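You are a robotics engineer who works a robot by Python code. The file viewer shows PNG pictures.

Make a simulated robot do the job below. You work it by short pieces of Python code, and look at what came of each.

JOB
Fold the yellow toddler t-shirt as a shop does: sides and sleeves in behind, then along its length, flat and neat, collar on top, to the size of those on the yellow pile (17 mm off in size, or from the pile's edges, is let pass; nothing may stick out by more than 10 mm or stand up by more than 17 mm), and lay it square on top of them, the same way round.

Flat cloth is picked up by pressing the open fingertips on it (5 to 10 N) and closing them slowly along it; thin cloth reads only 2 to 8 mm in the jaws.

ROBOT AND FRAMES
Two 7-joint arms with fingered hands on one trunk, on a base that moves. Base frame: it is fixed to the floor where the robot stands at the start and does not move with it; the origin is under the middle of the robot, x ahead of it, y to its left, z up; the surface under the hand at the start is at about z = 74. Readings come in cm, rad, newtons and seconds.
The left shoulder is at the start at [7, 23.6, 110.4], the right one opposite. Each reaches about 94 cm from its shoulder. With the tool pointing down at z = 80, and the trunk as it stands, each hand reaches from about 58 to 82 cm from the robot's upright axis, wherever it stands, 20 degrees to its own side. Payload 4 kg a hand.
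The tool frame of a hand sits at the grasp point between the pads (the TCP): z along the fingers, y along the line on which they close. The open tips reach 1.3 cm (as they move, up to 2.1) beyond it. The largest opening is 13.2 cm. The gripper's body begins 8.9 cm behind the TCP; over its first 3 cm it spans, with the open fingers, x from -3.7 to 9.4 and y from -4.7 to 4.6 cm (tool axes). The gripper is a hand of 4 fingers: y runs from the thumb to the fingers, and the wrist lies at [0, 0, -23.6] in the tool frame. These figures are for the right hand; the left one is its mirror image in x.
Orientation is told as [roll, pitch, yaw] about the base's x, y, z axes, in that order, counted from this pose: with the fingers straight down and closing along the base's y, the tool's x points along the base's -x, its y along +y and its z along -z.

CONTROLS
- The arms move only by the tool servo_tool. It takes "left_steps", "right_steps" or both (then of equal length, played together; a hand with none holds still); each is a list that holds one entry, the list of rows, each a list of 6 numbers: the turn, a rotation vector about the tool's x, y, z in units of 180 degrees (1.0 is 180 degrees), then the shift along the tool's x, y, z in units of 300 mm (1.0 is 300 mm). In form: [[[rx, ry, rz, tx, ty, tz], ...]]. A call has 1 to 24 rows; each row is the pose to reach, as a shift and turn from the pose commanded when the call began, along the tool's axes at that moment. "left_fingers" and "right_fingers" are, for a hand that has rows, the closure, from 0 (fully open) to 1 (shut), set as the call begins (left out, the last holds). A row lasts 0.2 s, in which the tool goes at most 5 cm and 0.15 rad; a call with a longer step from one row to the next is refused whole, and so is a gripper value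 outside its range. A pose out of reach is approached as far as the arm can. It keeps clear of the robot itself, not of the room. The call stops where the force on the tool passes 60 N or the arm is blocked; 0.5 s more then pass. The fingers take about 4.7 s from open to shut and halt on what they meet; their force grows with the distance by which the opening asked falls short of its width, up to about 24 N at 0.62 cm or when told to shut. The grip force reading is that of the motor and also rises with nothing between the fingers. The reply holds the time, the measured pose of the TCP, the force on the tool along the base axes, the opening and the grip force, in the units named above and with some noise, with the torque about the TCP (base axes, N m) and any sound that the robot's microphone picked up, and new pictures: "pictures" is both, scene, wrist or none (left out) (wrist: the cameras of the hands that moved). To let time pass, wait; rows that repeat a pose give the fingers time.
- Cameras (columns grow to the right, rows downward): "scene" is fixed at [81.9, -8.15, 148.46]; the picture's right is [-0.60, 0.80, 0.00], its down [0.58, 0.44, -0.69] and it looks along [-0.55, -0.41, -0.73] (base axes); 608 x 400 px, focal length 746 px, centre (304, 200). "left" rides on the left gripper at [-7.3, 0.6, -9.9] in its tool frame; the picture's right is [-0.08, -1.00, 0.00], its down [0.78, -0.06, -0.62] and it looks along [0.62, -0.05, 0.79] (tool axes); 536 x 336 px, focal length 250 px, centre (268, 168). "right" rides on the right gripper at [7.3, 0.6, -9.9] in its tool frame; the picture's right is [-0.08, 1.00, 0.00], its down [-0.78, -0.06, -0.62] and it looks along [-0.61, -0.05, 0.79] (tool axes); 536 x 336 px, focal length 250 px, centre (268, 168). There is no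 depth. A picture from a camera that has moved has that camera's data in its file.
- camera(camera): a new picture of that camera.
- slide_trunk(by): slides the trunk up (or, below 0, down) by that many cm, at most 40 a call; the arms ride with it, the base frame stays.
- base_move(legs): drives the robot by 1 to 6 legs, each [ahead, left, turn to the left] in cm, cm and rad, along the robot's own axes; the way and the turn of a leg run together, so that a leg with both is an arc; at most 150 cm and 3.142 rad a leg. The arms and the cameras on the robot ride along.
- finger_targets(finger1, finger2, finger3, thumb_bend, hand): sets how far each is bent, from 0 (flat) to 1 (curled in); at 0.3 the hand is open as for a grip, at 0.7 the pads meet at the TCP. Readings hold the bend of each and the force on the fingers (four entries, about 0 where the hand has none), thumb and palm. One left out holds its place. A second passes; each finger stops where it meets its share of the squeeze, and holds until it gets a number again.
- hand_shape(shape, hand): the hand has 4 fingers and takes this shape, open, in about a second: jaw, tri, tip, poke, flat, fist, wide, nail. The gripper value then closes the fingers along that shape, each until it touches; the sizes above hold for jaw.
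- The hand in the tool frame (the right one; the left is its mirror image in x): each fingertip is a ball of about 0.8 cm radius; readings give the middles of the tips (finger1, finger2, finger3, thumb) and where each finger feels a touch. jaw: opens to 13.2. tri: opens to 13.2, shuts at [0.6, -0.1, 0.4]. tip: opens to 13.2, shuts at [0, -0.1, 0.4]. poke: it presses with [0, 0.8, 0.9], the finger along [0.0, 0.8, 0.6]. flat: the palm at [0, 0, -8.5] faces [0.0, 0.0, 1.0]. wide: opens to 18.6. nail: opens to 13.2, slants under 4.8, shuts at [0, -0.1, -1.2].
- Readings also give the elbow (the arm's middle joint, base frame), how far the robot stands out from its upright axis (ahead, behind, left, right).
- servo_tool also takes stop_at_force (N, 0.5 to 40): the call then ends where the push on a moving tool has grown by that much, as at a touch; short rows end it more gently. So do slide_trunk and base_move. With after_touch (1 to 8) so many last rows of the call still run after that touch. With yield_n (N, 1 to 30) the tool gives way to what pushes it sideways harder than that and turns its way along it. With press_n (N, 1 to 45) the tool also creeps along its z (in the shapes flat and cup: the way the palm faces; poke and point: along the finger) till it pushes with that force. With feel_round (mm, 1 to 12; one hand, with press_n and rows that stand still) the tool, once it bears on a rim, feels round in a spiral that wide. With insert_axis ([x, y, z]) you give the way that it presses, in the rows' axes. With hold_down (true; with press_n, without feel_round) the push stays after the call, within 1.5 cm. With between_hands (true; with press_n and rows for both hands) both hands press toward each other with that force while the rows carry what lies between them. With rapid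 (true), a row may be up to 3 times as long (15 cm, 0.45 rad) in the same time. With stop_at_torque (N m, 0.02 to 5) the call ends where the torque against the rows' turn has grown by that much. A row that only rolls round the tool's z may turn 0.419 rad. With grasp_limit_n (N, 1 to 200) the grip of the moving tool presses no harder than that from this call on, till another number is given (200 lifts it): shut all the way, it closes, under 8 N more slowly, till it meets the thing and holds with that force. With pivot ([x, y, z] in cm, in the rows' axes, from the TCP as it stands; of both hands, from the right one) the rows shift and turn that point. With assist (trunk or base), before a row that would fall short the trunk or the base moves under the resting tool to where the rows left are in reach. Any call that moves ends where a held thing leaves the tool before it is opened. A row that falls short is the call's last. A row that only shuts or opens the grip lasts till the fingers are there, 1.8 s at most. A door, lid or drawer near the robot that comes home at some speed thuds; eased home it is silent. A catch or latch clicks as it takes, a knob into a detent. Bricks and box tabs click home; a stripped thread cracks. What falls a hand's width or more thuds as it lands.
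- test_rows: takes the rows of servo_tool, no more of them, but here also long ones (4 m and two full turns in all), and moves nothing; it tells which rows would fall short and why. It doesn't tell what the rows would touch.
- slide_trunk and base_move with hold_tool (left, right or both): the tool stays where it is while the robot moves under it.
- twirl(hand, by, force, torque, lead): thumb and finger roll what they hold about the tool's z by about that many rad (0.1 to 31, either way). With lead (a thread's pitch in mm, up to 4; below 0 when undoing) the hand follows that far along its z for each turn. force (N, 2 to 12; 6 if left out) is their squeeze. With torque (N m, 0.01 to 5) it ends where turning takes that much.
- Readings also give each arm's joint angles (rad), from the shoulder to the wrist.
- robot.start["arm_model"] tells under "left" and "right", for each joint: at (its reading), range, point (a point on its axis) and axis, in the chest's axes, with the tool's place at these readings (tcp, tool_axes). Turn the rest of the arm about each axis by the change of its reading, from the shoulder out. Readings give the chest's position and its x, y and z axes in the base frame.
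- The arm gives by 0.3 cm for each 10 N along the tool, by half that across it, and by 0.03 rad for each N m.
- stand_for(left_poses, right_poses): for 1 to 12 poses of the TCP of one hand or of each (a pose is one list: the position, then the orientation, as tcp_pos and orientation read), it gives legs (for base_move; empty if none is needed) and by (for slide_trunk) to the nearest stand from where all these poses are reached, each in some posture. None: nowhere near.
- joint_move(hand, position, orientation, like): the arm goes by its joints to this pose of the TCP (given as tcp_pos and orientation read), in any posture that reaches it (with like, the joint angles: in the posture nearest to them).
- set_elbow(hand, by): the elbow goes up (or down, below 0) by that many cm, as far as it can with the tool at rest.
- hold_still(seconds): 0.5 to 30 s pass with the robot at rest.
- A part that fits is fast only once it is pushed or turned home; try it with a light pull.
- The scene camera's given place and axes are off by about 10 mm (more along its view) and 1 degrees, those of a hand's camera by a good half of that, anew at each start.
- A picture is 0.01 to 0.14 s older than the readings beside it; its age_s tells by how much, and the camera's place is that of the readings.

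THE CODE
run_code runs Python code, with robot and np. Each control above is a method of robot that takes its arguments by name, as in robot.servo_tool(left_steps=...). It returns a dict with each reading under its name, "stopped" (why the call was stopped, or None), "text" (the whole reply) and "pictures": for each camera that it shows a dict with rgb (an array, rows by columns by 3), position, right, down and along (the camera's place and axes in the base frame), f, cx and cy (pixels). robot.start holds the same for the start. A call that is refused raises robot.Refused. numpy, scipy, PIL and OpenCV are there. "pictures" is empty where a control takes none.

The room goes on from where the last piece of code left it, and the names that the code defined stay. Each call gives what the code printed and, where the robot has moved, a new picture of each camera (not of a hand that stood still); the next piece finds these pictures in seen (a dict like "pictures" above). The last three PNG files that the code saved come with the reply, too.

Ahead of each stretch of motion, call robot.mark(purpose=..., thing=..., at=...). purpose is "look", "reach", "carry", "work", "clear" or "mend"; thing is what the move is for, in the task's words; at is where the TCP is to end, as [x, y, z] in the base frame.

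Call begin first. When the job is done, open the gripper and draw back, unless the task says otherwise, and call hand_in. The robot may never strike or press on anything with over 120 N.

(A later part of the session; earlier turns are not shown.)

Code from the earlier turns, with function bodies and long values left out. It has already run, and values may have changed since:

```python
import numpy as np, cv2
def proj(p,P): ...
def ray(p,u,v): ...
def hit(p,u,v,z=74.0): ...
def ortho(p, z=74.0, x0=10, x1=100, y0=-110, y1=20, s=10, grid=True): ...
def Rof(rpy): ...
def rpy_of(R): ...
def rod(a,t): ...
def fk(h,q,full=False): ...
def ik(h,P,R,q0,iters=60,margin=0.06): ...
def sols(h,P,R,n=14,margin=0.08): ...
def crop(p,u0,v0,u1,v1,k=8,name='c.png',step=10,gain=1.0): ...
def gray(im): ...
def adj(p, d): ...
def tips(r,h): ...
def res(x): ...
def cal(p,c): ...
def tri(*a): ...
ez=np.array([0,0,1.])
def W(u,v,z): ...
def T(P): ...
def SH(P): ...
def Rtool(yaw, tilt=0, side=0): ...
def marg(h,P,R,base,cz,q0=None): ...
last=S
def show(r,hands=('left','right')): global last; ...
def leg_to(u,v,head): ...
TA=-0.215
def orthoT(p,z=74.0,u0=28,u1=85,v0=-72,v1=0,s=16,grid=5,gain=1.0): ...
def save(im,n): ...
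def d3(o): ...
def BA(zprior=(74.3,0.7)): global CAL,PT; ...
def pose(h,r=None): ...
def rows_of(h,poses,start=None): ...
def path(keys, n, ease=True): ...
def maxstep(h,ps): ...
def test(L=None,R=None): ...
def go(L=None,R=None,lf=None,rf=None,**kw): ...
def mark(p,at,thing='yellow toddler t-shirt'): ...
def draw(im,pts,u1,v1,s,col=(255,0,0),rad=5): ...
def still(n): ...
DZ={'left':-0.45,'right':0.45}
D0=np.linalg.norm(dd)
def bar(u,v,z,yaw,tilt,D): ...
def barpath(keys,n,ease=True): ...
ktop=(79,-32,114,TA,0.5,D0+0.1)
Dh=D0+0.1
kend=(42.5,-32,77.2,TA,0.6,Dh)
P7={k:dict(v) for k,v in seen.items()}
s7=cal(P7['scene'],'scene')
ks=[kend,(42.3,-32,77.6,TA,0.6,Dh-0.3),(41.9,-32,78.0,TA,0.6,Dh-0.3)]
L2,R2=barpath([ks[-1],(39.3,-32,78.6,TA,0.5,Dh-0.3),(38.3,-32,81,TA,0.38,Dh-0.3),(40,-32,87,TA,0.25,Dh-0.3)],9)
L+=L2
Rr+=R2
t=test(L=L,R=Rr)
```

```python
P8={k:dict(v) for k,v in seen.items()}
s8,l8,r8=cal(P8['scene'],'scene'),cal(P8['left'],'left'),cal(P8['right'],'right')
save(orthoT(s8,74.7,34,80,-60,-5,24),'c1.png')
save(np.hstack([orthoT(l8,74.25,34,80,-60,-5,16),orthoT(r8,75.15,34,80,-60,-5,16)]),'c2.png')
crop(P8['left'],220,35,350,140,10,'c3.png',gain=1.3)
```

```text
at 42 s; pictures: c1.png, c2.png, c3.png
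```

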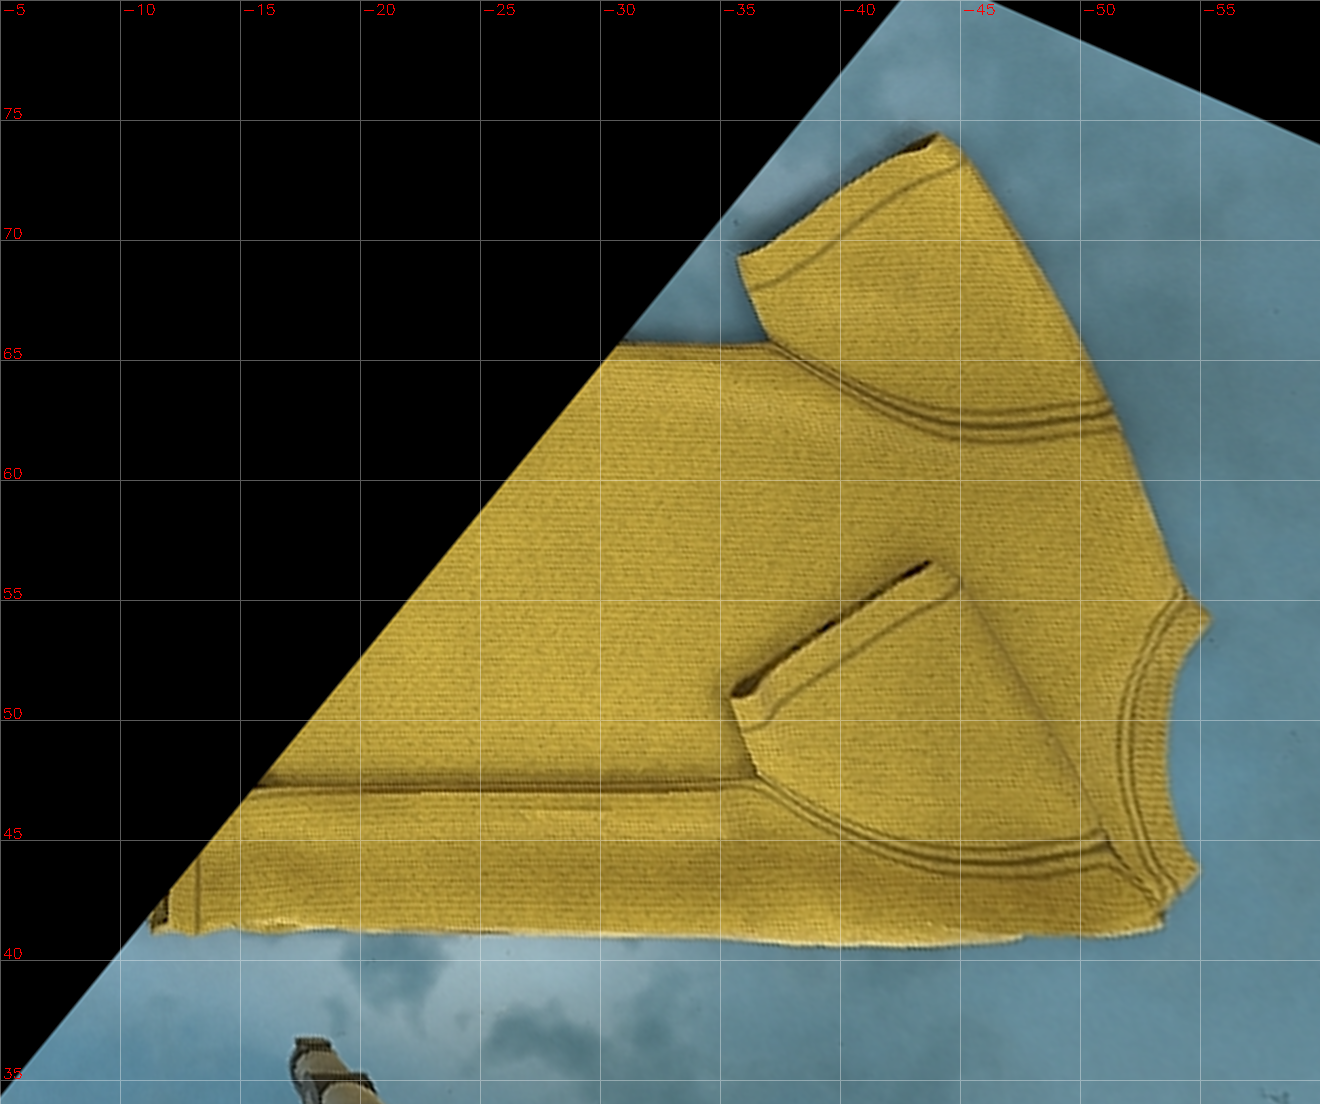

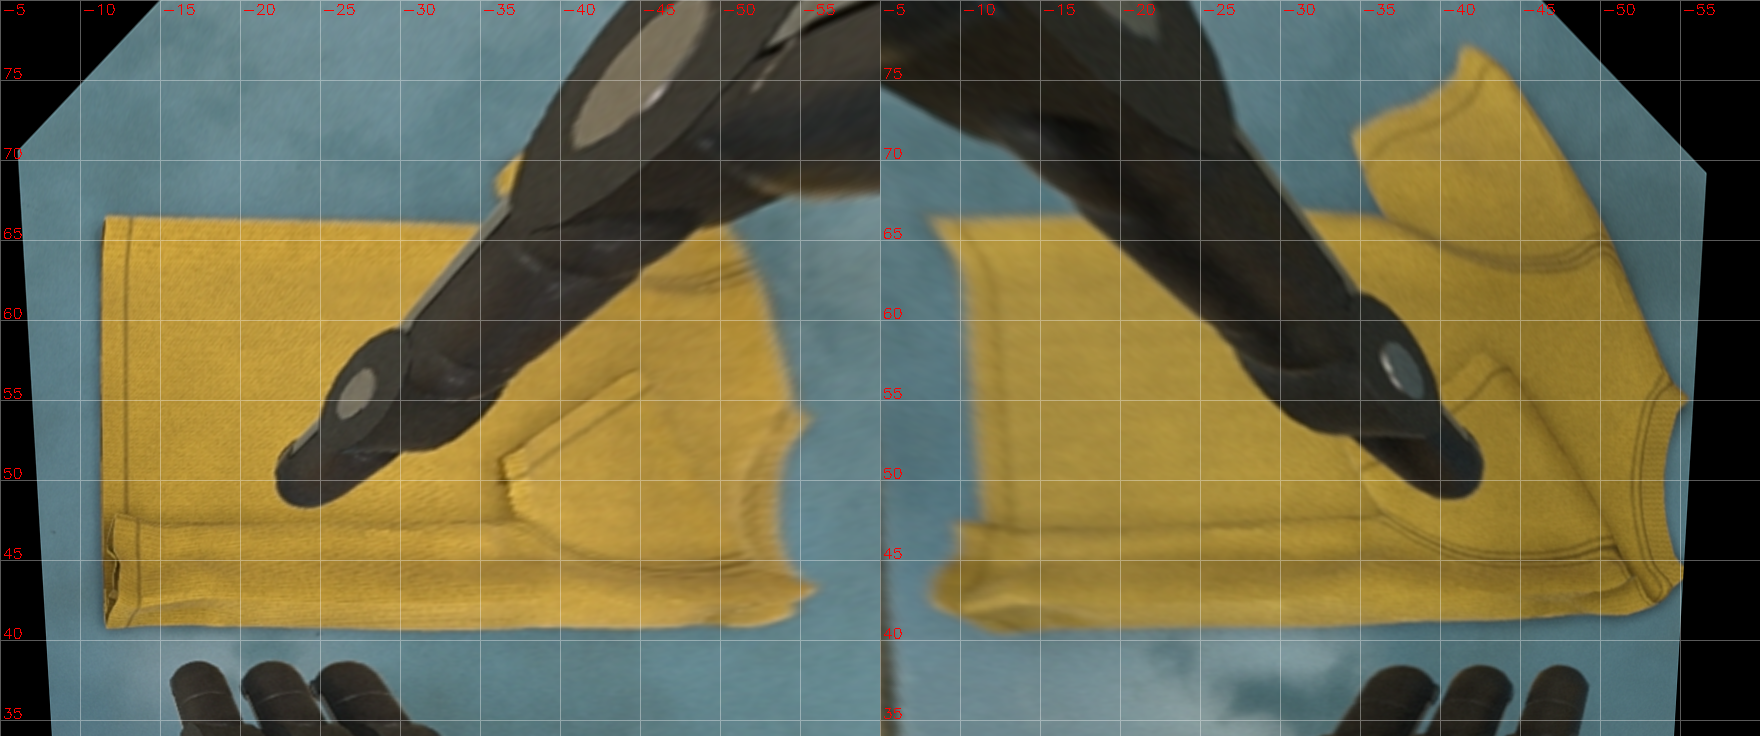

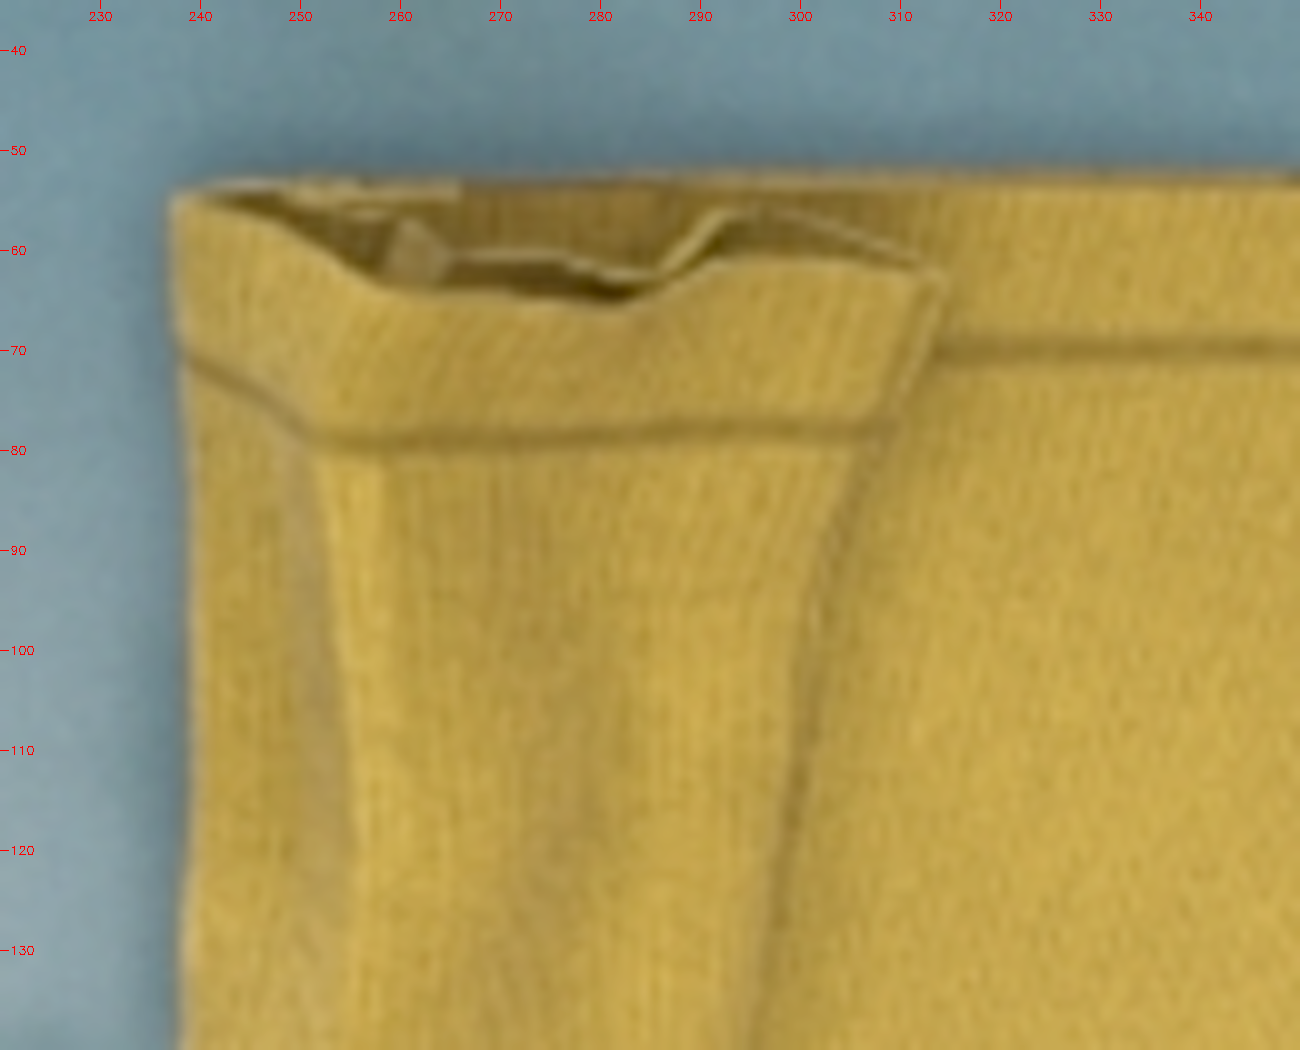

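```python
# sleeve tip and hem corner by triangulation (hand heights corrected)
def calz(p,h):
    q=cal(p,h); return q
def pixT(p,u,v,z): return tuple(proj(p,W(u,v,z))[0])
print('tip',T(tri((s8,pixT(s8,74.4,-44.1,74.7)),(r8,pixT(r8,77.2,-41.5,75.15)))[0]))
print('cuff low',T(tri((s8,pixT(s8,69.3,-35.8,74.7)),(r8,pixT(r8,71.8,-34.4,75.15)))[0]))
print('hem corner',T(tri((l8,pixT(l8,66.45,-11.6,74.25)),(r8,pixT(r8,66.5,-8,75.15)))[0]))
print('loop top',T(tri((l8,(252,79)),(r8,pixT(r8,42.3,-9.6,75.15)))[0]))
plan=[('app',(65.2,-13.9,75.8),(74.4,-43,75.8),TA,0,0),('mid',(59.5,-13.9,80),(59.5,-43,88),TA,0.4,0.3),('end',(54,-13.9,77),(45.2,-43,77),TA,0.75,0.55),('rel',(50,-13.9,79),(41.5,-43,79),TA,0.6,0.4),
('pat',(43,-14,76),(43,-48,76),TA,0,0),('sh',(55,-51,76),(44,-51,76),TA-np.pi/2,0,0),('shend',(55,-13,77),(44,-13,77),TA-np.pi/2,0.55,0.55)]
for bu,bv in [(2,-31),(4,-31),(3,-27),(5,-31)]:
  for cz in [112,118]:
    b=W(bu,bv,0); base=(b[0],b[1],TA); s=''
    for n,l,r,yw,t,t2 in plan:
        s+=' %s %.2f/%.2f'%(n,marg('left',W(*l),Rtool(yw,t),base,cz)[0],marg('right',W(*r),Rtool(yw,t2),base,cz)[0])
    print(bu,bv,cz,s)
```

```text
tip [ 74.55  -42.604  76.636]
cuff low [ 69.776 -35.281  76.123]
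hem corner [ 64.394 -11.176  76.244]
loop top [ 41.755 -12.887  76.582]
2 -31 112  app 0.30/0.00 mid 0.30/0.30 end 0.20/0.10 rel 0.10/0.03 pat 0.30/0.30 sh 0.00/0.30 shend 0.30/0.00
2 -31 118  app 0.30/0.00 mid 0.30/0.30 end 0.30/0.20 rel 0.20/0.10 pat 0.30/0.30 sh 0.00/0.30 shend 0.30/0.00
4 -31 112  app 0.30/0.20 mid 0.30/0.30 end 0.20/0.03 rel 0.03/0.00 pat 0.20/0.20 sh 0.00/0.20 shend 0.30/0.00
4 -31 118  app 0.30/0.03 mid 0.30/0.30 end 0.30/0.10 rel 0.20/0.03 pat 0.30/0.30 sh 0.00/0.30 shend 0.30/0.00
3 -27 112  app 0.30/0.10 mid 0.30/0.30 end 0.20/0.03 rel 0.10/0.00 pat 0.30/0.20 sh 0.00/0.30 shend 0.30/0.00
3 -27 118  app 0.30/0.00 mid 0.30/0.30 end 0.30/0.10 rel 0.20/0.03 pat 0.30/0.30 sh 0.00/0.30 shend 0.30/0.00
5 -31 112  app 0.30/0.20 mid 0.30/0.30 end 0.10/0.03 rel 0.03/0.00 pat 0.20/0.20 sh 0.00/0.20 shend 0.30/0.00
5 -31 118  app 0.30/0.20 mid 0.30/0.30 end 0.20/0.10 rel 0.10/0.03 pat 0.30/0.30 sh 0.00/0.30 shend 0.30/0.00
at 42 s; pictures: none, as the robot has not moved
```

```python
aL=W(65.2,-13.9,75.8+DZ['left']); aR=W(73.3,-43.0,75.8+DZ['right']); Rv=Rtool(TA)
mark('reach',aR)
show(robot.base_move(legs=[leg_to(4.3,-31,TA)]))
L=path([pose('left'),(aL+5*ez,Rv)],11); Rr=path([pose('right'),(aR+5*ez,Rv)],11)
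t=test(L=L,R=Rr)
if 'every row is in reach' in t['text']: r=go(L=L,R=Rr,lf=0.73,rf=0.73); print(r['left_fingertips'],r['right_fingertips'])
```

```text
t 43.5 stopped None base [-2.74, -31.51, -0.21] chest z 118.34
  left T [ 46.29 -13.75  86.48] rpy [-0.255, 0.002, 1.36] F [0.0, 0.0, -0.1] w 4.21 gf 0.1 ff [0.0, 0.1, 0.0, 0.0, 0.1, 0.1]
     q [1.922, 0.7, -2.03, 2.388, -1.237, -0.236, 0.063] elbow [ 38.  13. 127.]
  right T [ 46.44 -50.11  87.41] rpy [-0.248, 0.0, 1.354] F [0.2, 0.3, 0.3] w 4.29 gf 0.1 ff [0.0, 0.1, 0.0, 0.0, 0.1, 0.1]
     q [1.937, 0.77, -2.011, 2.4, -1.262, -0.204, 0.01] elbow [ 37. -77. 127.]
L step (np.float64(2.164935447751683), 0.027774840769158676)
R step (np.float64(3.099272846162075), 0.027008178242323017)
every row is in reach
left fingertips at the last pose, as now bent (base frame): [[58.4, -24.6, 79.9], [57.9, -26.9, 79.9], [57.4, -29.1, 79.9], [63.7, -28.1, 80.1]]
right fingertips at the last pose, as now bent (base frame): [[59.1, -59.2, 80.8], [59.6, -57.0, 80.8], [60.1, -54.7, 80.8], [65.5, -58.3, 81.0]]
t 46.9 stopped None base [-2.76, -31.51, -0.21] chest z 118.32
  left T [ 65.22 -13.88  80.32] rpy [0.0, 0.002, 1.357] F [0.1, 0.1, 0.1] w 3.55 gf 0.1 ff [0.0, 0.0, 0.0, 0.0, 0.0, 0.0]
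     q [1.73, 0.384, -2.086, 1.344, -1.154, 0.239, -0.599] elbow [ 44.   3. 122.]
  right T [ 73.32 -42.95  81.29] rpy [0.0, 0.002, 1.356] F [0.0, 0.4, -0.1] w 3.51 gf 0.2 ff [0.0, 0.0, 0.0, 0.0, 0.0, 0.0]
     q [1.648, 0.009, -2.194, 0.682, -1.204, 0.518, -0.819] elbow [ 46. -52. 119.]
[[-2.29, 2.59, 0.51], [-0.05, 2.59, 0.43], [2.32, 2.68, 0.5], [0.0, -2.72, 0.36]] [[2.42, 2.58, 0.48], [-0.01, 2.61, 0.52], [-2.37, 2.65, 0.64], [0.06, -2.71, 0.4]]
at 47 s; pictures: scene, right, left
```

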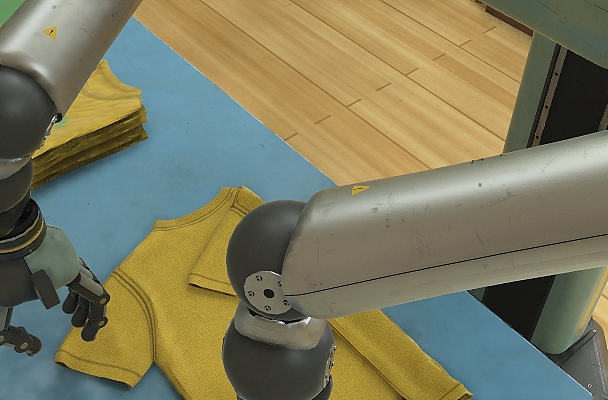

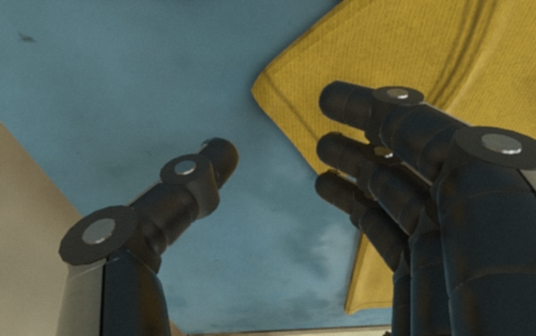

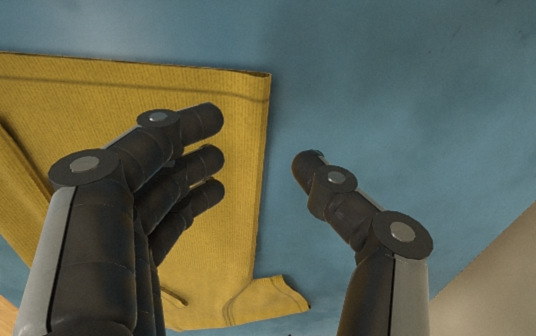

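```python
P9={k:dict(v) for k,v in seen.items()}
s9,l9,r9=cal(P9['scene'],'scene'),cal(P9['left'],'left'),cal(P9['right'],'right')
print('hem corner',T(tri((l8,(471.5,57.5)),(l9,(271.5,73.5)))[0]))
print('tip',T(tri((s9,pixT(s8,74.4,-44.1,74.7)),(r9,(251,90)),(r8,pixT(r8,77.2,-41.5,75.15)))[0]))
a=orthoT(l9,74.8,55,80,-30,-5,30); draw(a,tips(last,'left'),80,-5,30)
b=orthoT(r9,75.8,55,80,-55,-30,30); draw(b,tips(last,'right'),80,-30,30)
save(np.hstack([a,b]),'c1.png')
crop(P9['left'],220,40,340,130,8,'c2.png',gain=1.2)
```

```text
hem corner [ 65.589 -11.269  74.739]
tip [ 74.474 -43.254  76.195]
at 47 s; pictures: c1.png, c2.png
```

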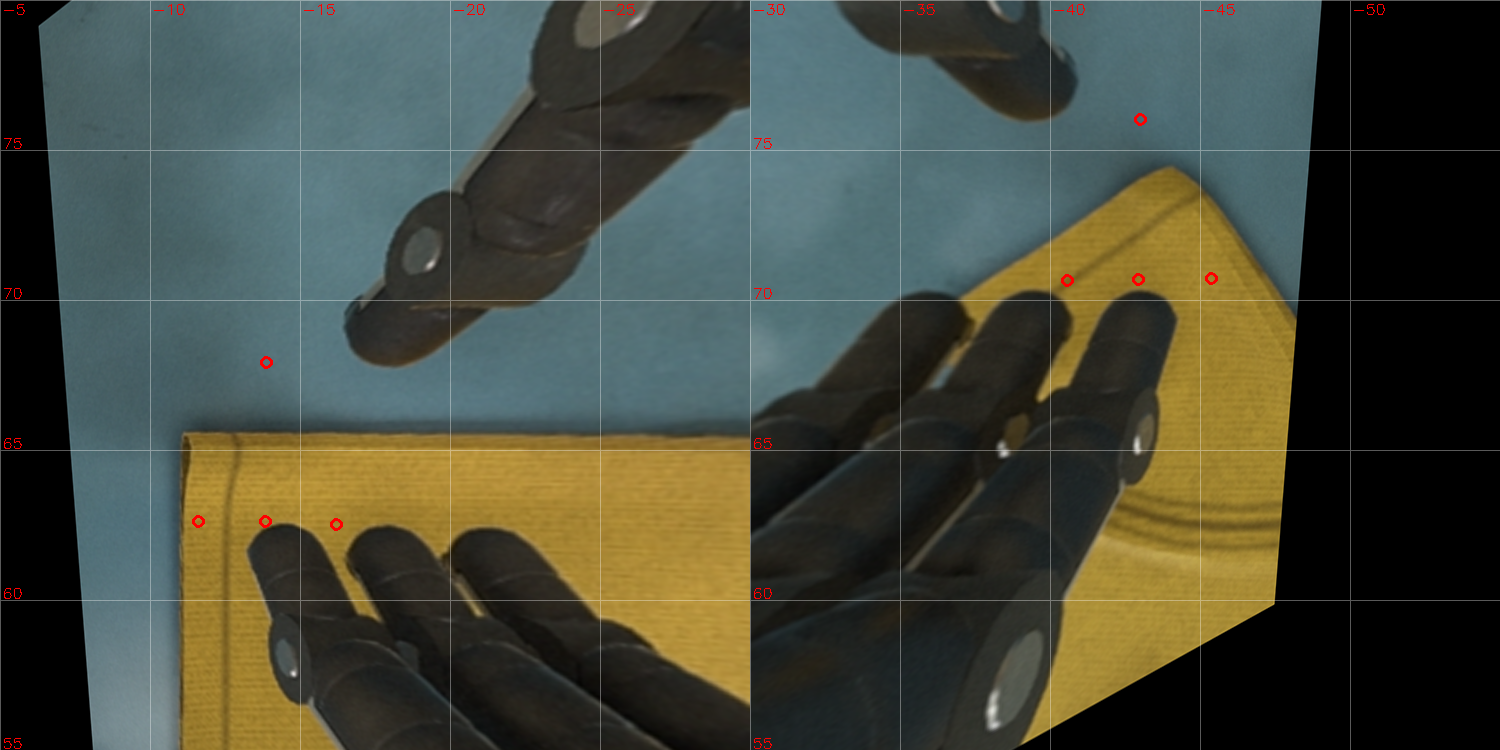

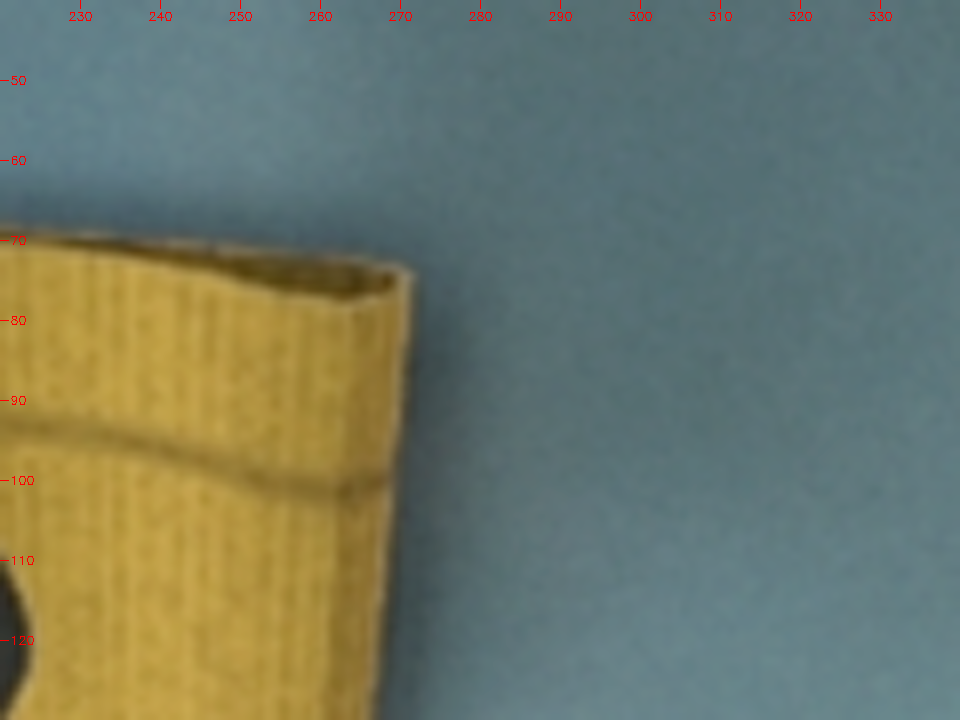

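```python
aL=W(64.85,-14.0,76.5+DZ['left']); aR=W(73.35,-43.4,76.5+DZ['right'])
mark('reach',aR)
go(L=path([pose('left'),(aL,Rv)],4),R=path([pose('right'),(aR,Rv)],4))
r=show(robot.servo_tool(left_steps=still(5),right_steps=still(5),press_n=6,pictures='wrist')); Pa=r['pictures']; Ra=r
if min(r['left_force'][2],r['right_force'][2])>3:
    rows=[[0,0,0,0,min(i+1,7)*0.25/30,0] for i in range(9)]
    r=show(robot.servo_tool(left_steps=[rows],right_steps=[rows],left_fingers=1.0,right_fingers=1.0,press_n=6))
    for h in ('left','right'): print(r[h+'_fingertips'],r[h+'_bend'],r[h+'_moment'])
```

```text
t 48.2 stopped None base [-2.75, -31.51, -0.21] chest z 118.32
  left T [ 64.85 -13.97  76.07] rpy [0.0, 0.0, 1.356] F [0.3, 0.3, 0.2] w 3.55 gf 0.1 ff [0.0, 0.0, 0.0, 0.0, 0.1, 0.1]
     q [1.653, 0.37, -2.1, 1.311, -1.1, 0.194, -0.604] elbow [ 44.   3. 120.]
  right T [ 73.37 -43.39  77.02] rpy [0.002, -0.002, 1.354] F [0.1, 0.2, 0.2] w 3.51 gf 0.0 ff [0.1, 0.0, 0.0, 0.0, 0.0, 0.0]
     q [1.564, -0.017, -2.234, 0.602, -1.145, 0.525, -0.827] elbow [ 46. -52. 116.]
t 49.7 stopped None base [-2.75, -31.51, -0.21] chest z 118.32
  left T [ 64.84 -13.97  75.37] rpy [0.0, 0.0, 1.357] F [0.2, 0.0, 6.7] w 3.47 gf 0.1 ff [0.0, 0.0, 0.0, 0.0, 0.1, 0.0]
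     q [1.637, 0.361, -2.105, 1.29, -1.091, 0.194, -0.611] elbow [ 44.   2. 119.]
  right T [ 73.35 -43.43  76.22] rpy [0.003, 0.0, 1.354] F [0.7, 0.5, 5.3] w 3.51 gf 0.1 ff [0.0, 0.0, 0.0, 0.0, 0.0, 0.1]
     q [1.541, -0.038, -2.262, 0.56, -1.129, 0.552, -0.831] elbow [ 45. -51. 115.]
t 52.0 stopped None base [-2.75, -31.51, -0.21] chest z 118.31
  left T [ 63.13 -13.95  75.34] rpy [-0.001, 0.0, 1.356] F [1.2, -0.2, 5.9] w 0.0 gf 23.6 ff [0.0, 0.1, 0.0, 0.0, 0.0, 0.1]
     q [1.642, 0.401, -2.093, 1.381, -1.093, 0.15, -0.572] elbow [ 44.   4. 119.]
  right T [ 71.48 -43.4   76.21] rpy [0.0, 0.002, 1.356] F [-0.5, -0.1, 5.2] w 0.0 gf 23.8 ff [0.0, 0.1, 0.1, 0.0, 0.0, 0.0]
     q [1.574, 0.07, -2.149, 0.777, -1.143, 0.4, -0.773] elbow [ 46. -54. 117.]
[[-2.28, 0.13, 0.41], [0.04, 0.85, 0.5], [2.28, -0.12, 0.45], [-0.01, -0.95, 0.41]] [0.73, 0.7, 0.74, 0.7] [0.02, 0.11, 0.01]
[[2.23, 0.34, 0.49], [-0.07, 0.87, 0.55], [-2.3, 0.13, 0.52], [-0.01, -1.01, 0.36]] [0.72, 0.7, 0.73, 0.7] [-0.03, 0.07, -0.01]
at 52 s; pictures: scene, right, left
```

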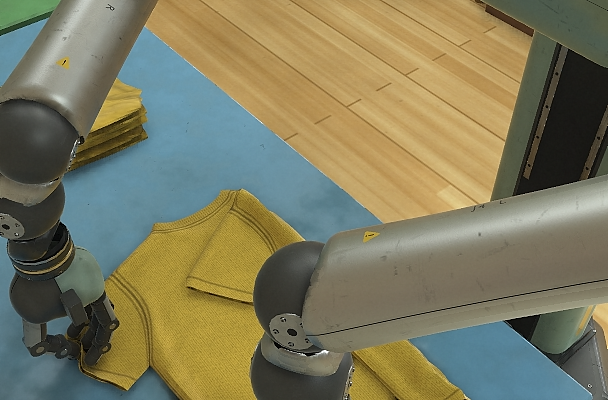

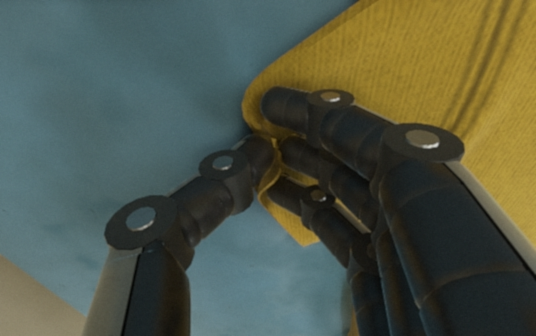

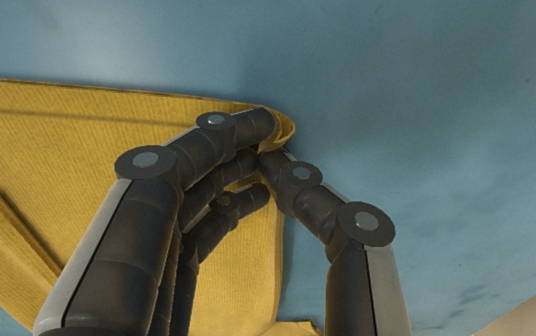

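```python
P10={k:dict(v) for k,v in seen.items()}
s10,l10,r10=cal(P10['scene'],'scene'),cal(P10['left'],'left'),cal(P10['right'],'right')
a=crop(P10['left'],200,80,340,230,6,'c1.png',gain=1.4); b=crop(P10['right'],200,70,340,220,6,'c1.png',gain=1.5); save(np.hstack([a,b]),'c1.png')
save(orthoT(s10,74.7,34,80,-60,-5,24),'c2.png')
```

```text
at 52 s; pictures: c1.png, c2.png
```

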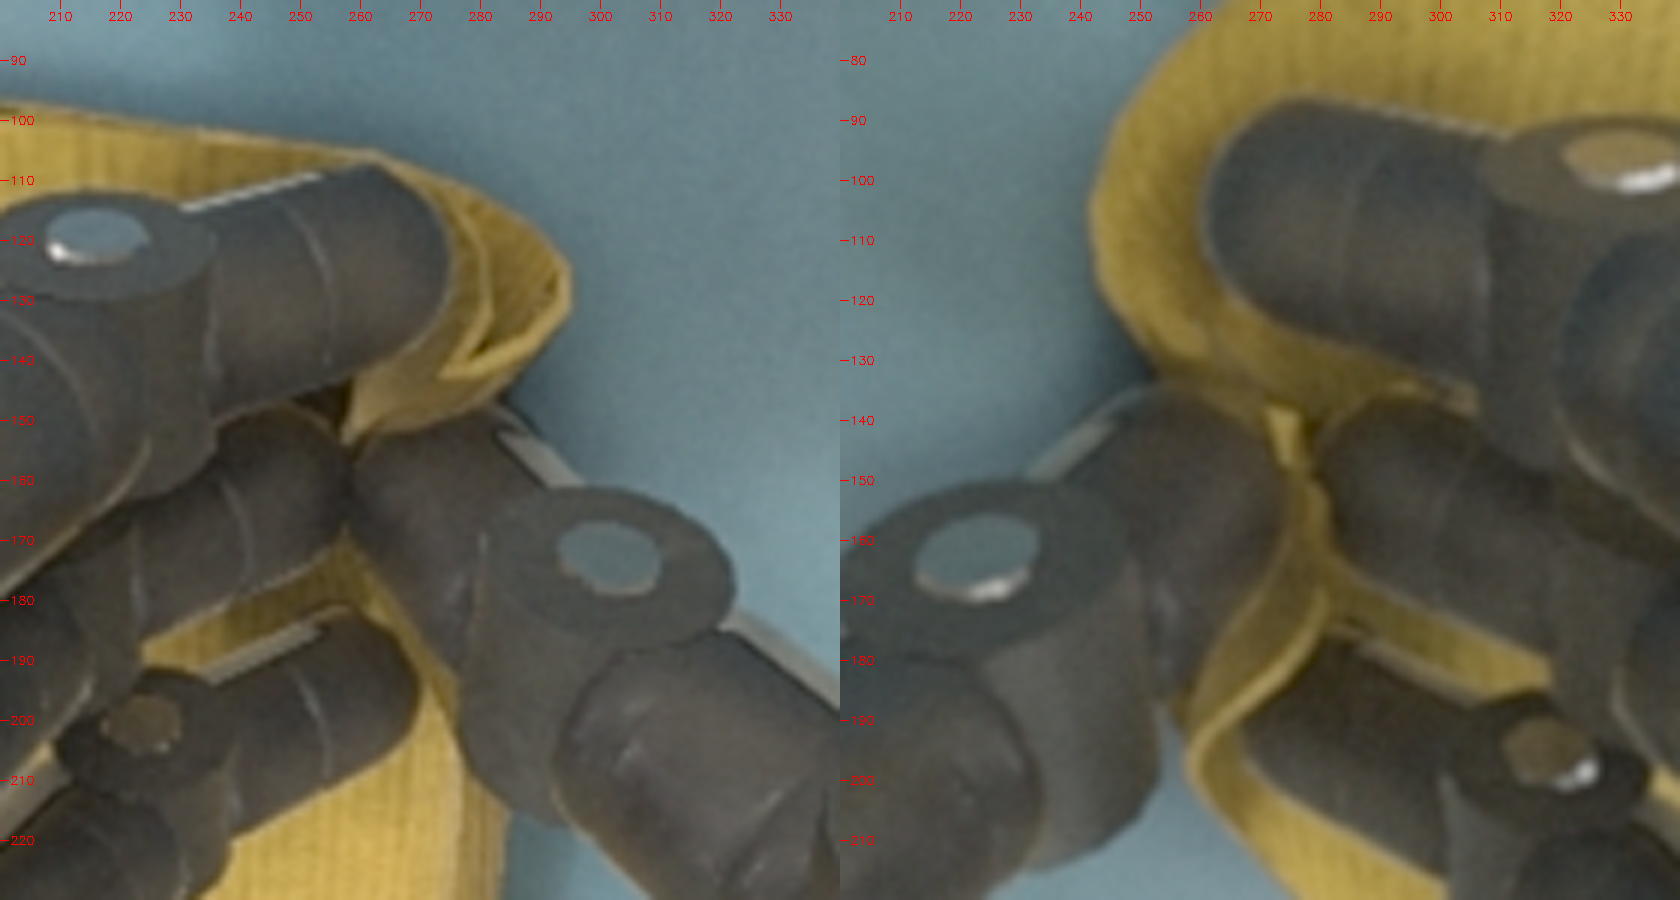

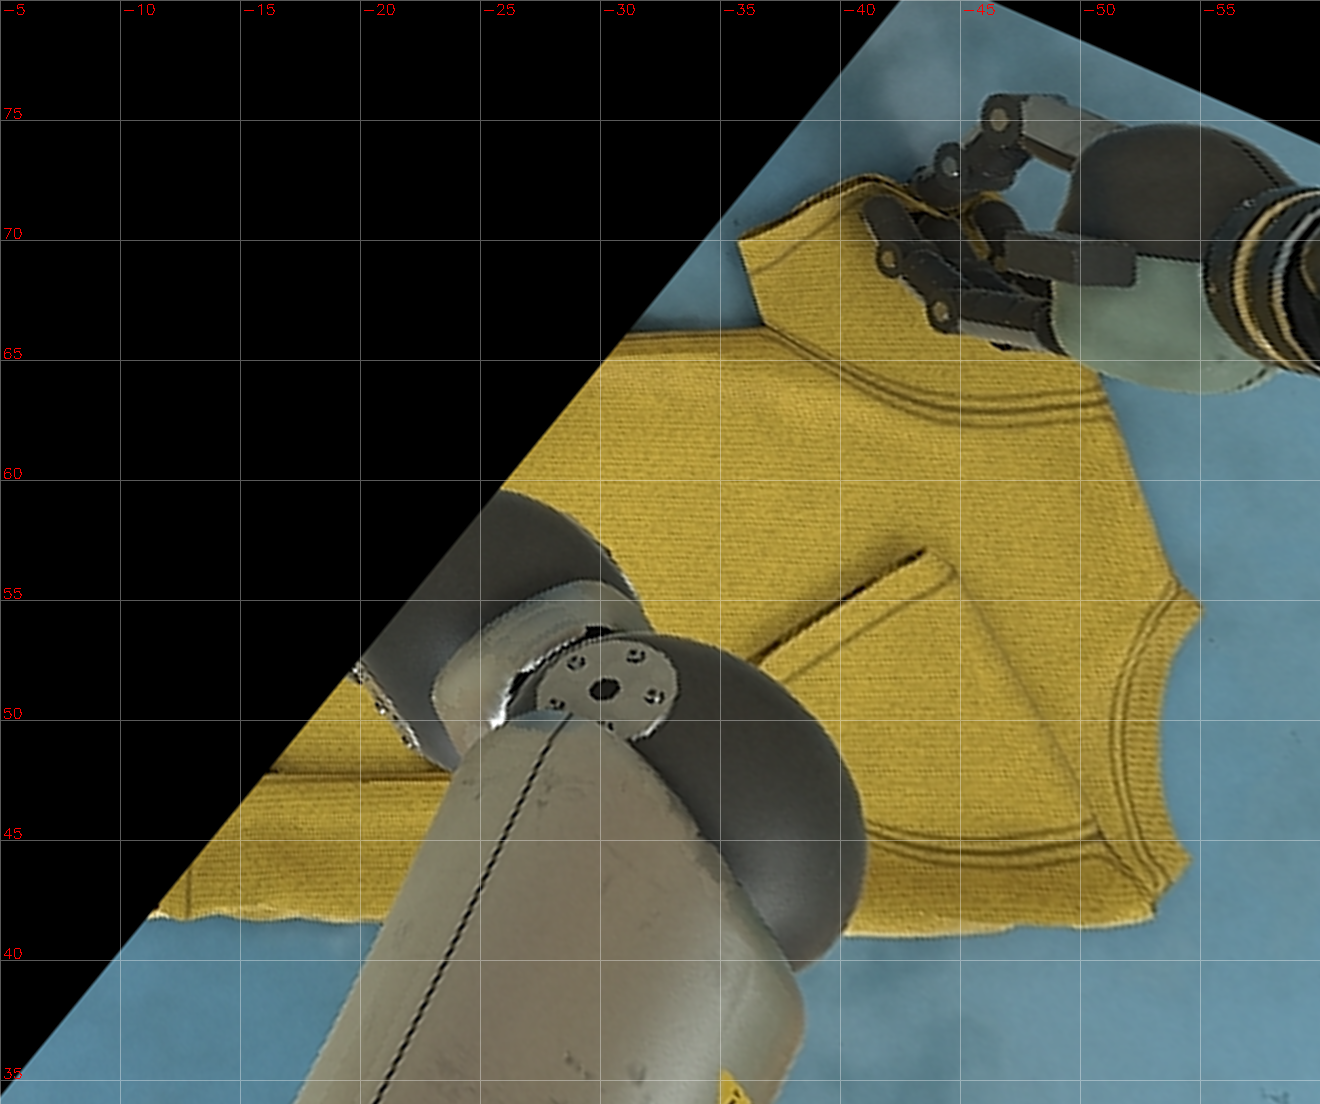

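```python
tl,tr=T(pose('left')[0]),T(pose('right')[0])
def arc(t0,u_end,z_end,hgt,tilt,n,h,v_end=None,yaw=TA):
    out=[]
    for i in range(1,n+1):
        a=i/n; a=0.7*a+0.3*(0.5-0.5*np.cos(np.pi*a)); th=np.pi*a
        u=(t0[0]+u_end)/2+(t0[0]-u_end)/2*np.cos(th)
        z=t0[2]+hgt*np.sin(th)+(z_end+DZ[h]-t0[2])*a
        v=t0[1]+((v_end if v_end is not None else t0[1])-t0[1])*a
        out.append((W(u,v,z),Rtool(yaw,tilt*min(1,a*1.15))))
    return out
L=arc(tl,55.5,77.2,4.0,0.72,20,'left'); Rr=arc(tr,47.2,77.6,10.5,0.52,20,'right')
t=test(L=L,R=Rr)
if 'every row is in reach' in t['text']:
    mark('work',Rr[-1][0]); r=go(L=L,R=Rr)
```

```text
L step (np.float64(0.7256980114086593), 0.04840916055799678)
R step (np.float64(2.2358480916524144), 0.034962171514108804)
every row is in reach
left fingertips at the last pose, as now bent (base frame): [[52.2, -23.4, 77.1], [50.8, -25.4, 75.6], [51.4, -27.9, 77.2], [52.0, -25.7, 76.8]]
right fingertips at the last pose, as now bent (base frame): [[37.0, -54.9, 78.3], [36.3, -52.4, 76.9], [38.2, -50.4, 78.3], [37.6, -52.7, 77.9]]
t 57.7 stopped None base [-2.75, -31.51, -0.21] chest z 118.32
  left T [ 55.46 -13.98  76.64] rpy [-0.717, -0.002, 1.356] F [0.2, 0.6, 0.2] w 0.0 gf 14.8 ff [0.0, 0.0, 0.0, 0.0, 0.1, 0.0]
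     q [1.557, 0.679, -2.183, 2.169, -0.815, -1.047, -0.33] elbow [ 39.  12. 116.]
  right T [ 47.35 -43.43  77.8 ] rpy [-0.518, -0.003, 1.356] F [0.1, 0.4, 0.3] w 0.0 gf 23.7 ff [0.0, 0.1, 0.1, 0.0, 0.0, 0.0]
     q [1.681, 0.372, -2.199, 2.306, -1.223, -0.799, 0.347] elbow [ 44. -65. 120.]
at 58 s; pictures: scene, right, left
```

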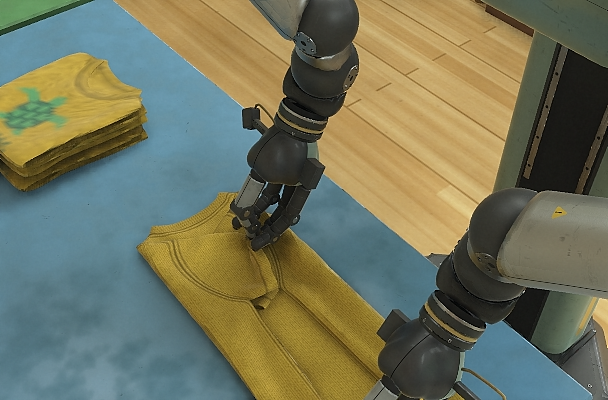

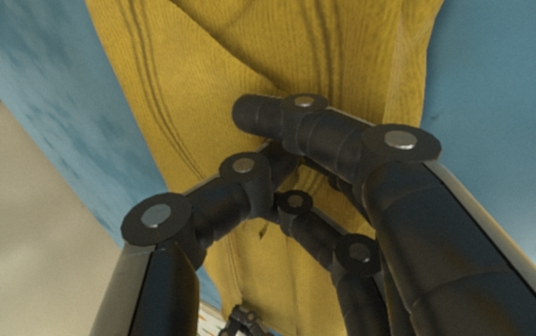

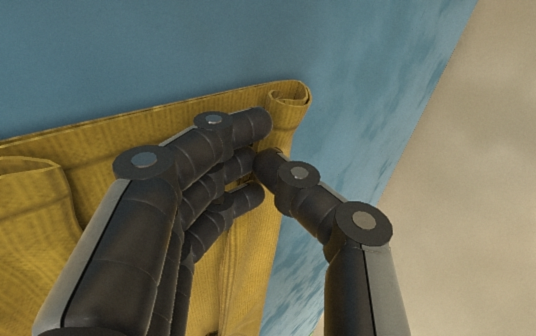

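```python
P11={k:dict(v) for k,v in seen.items()}
s11,l11,r11=cal(P11['scene'],'scene'),cal(P11['left'],'left'),cal(P11['right'],'right')
print(last['left_fingertips'],last['right_fingertips'])
crop(P11['left'],180,60,340,336,5,'c1.png',gain=1.5)
save(orthoT(s11,75.2,34,70,-60,-5,26),'c2.png')
crop(P11['scene'],120,170,400,400,6,'c3.png',gain=1.4)
print(T(hit(l11,311,98,75.2)),T(hit(l11,290,82,74.2)),T(hit(l11,272,96,75.2)))
```

```text
[[-2.21, 0.31, 0.54], [0.0, 0.8, 0.71], [2.25, 0.2, 0.56], [-0.03, -0.62, 0.26]] [[2.31, -0.77, -0.15], [0.05, 1.51, 0.78], [-2.24, -1.21, -0.07], [0.02, 0.11, 0.07]]
[ 60.401 -12.101  75.2  ] [ 59.441 -11.269  74.2  ] [ 57.106 -11.282  75.2  ]
at 58 s; pictures: c1.png, c2.png, c3.png
```

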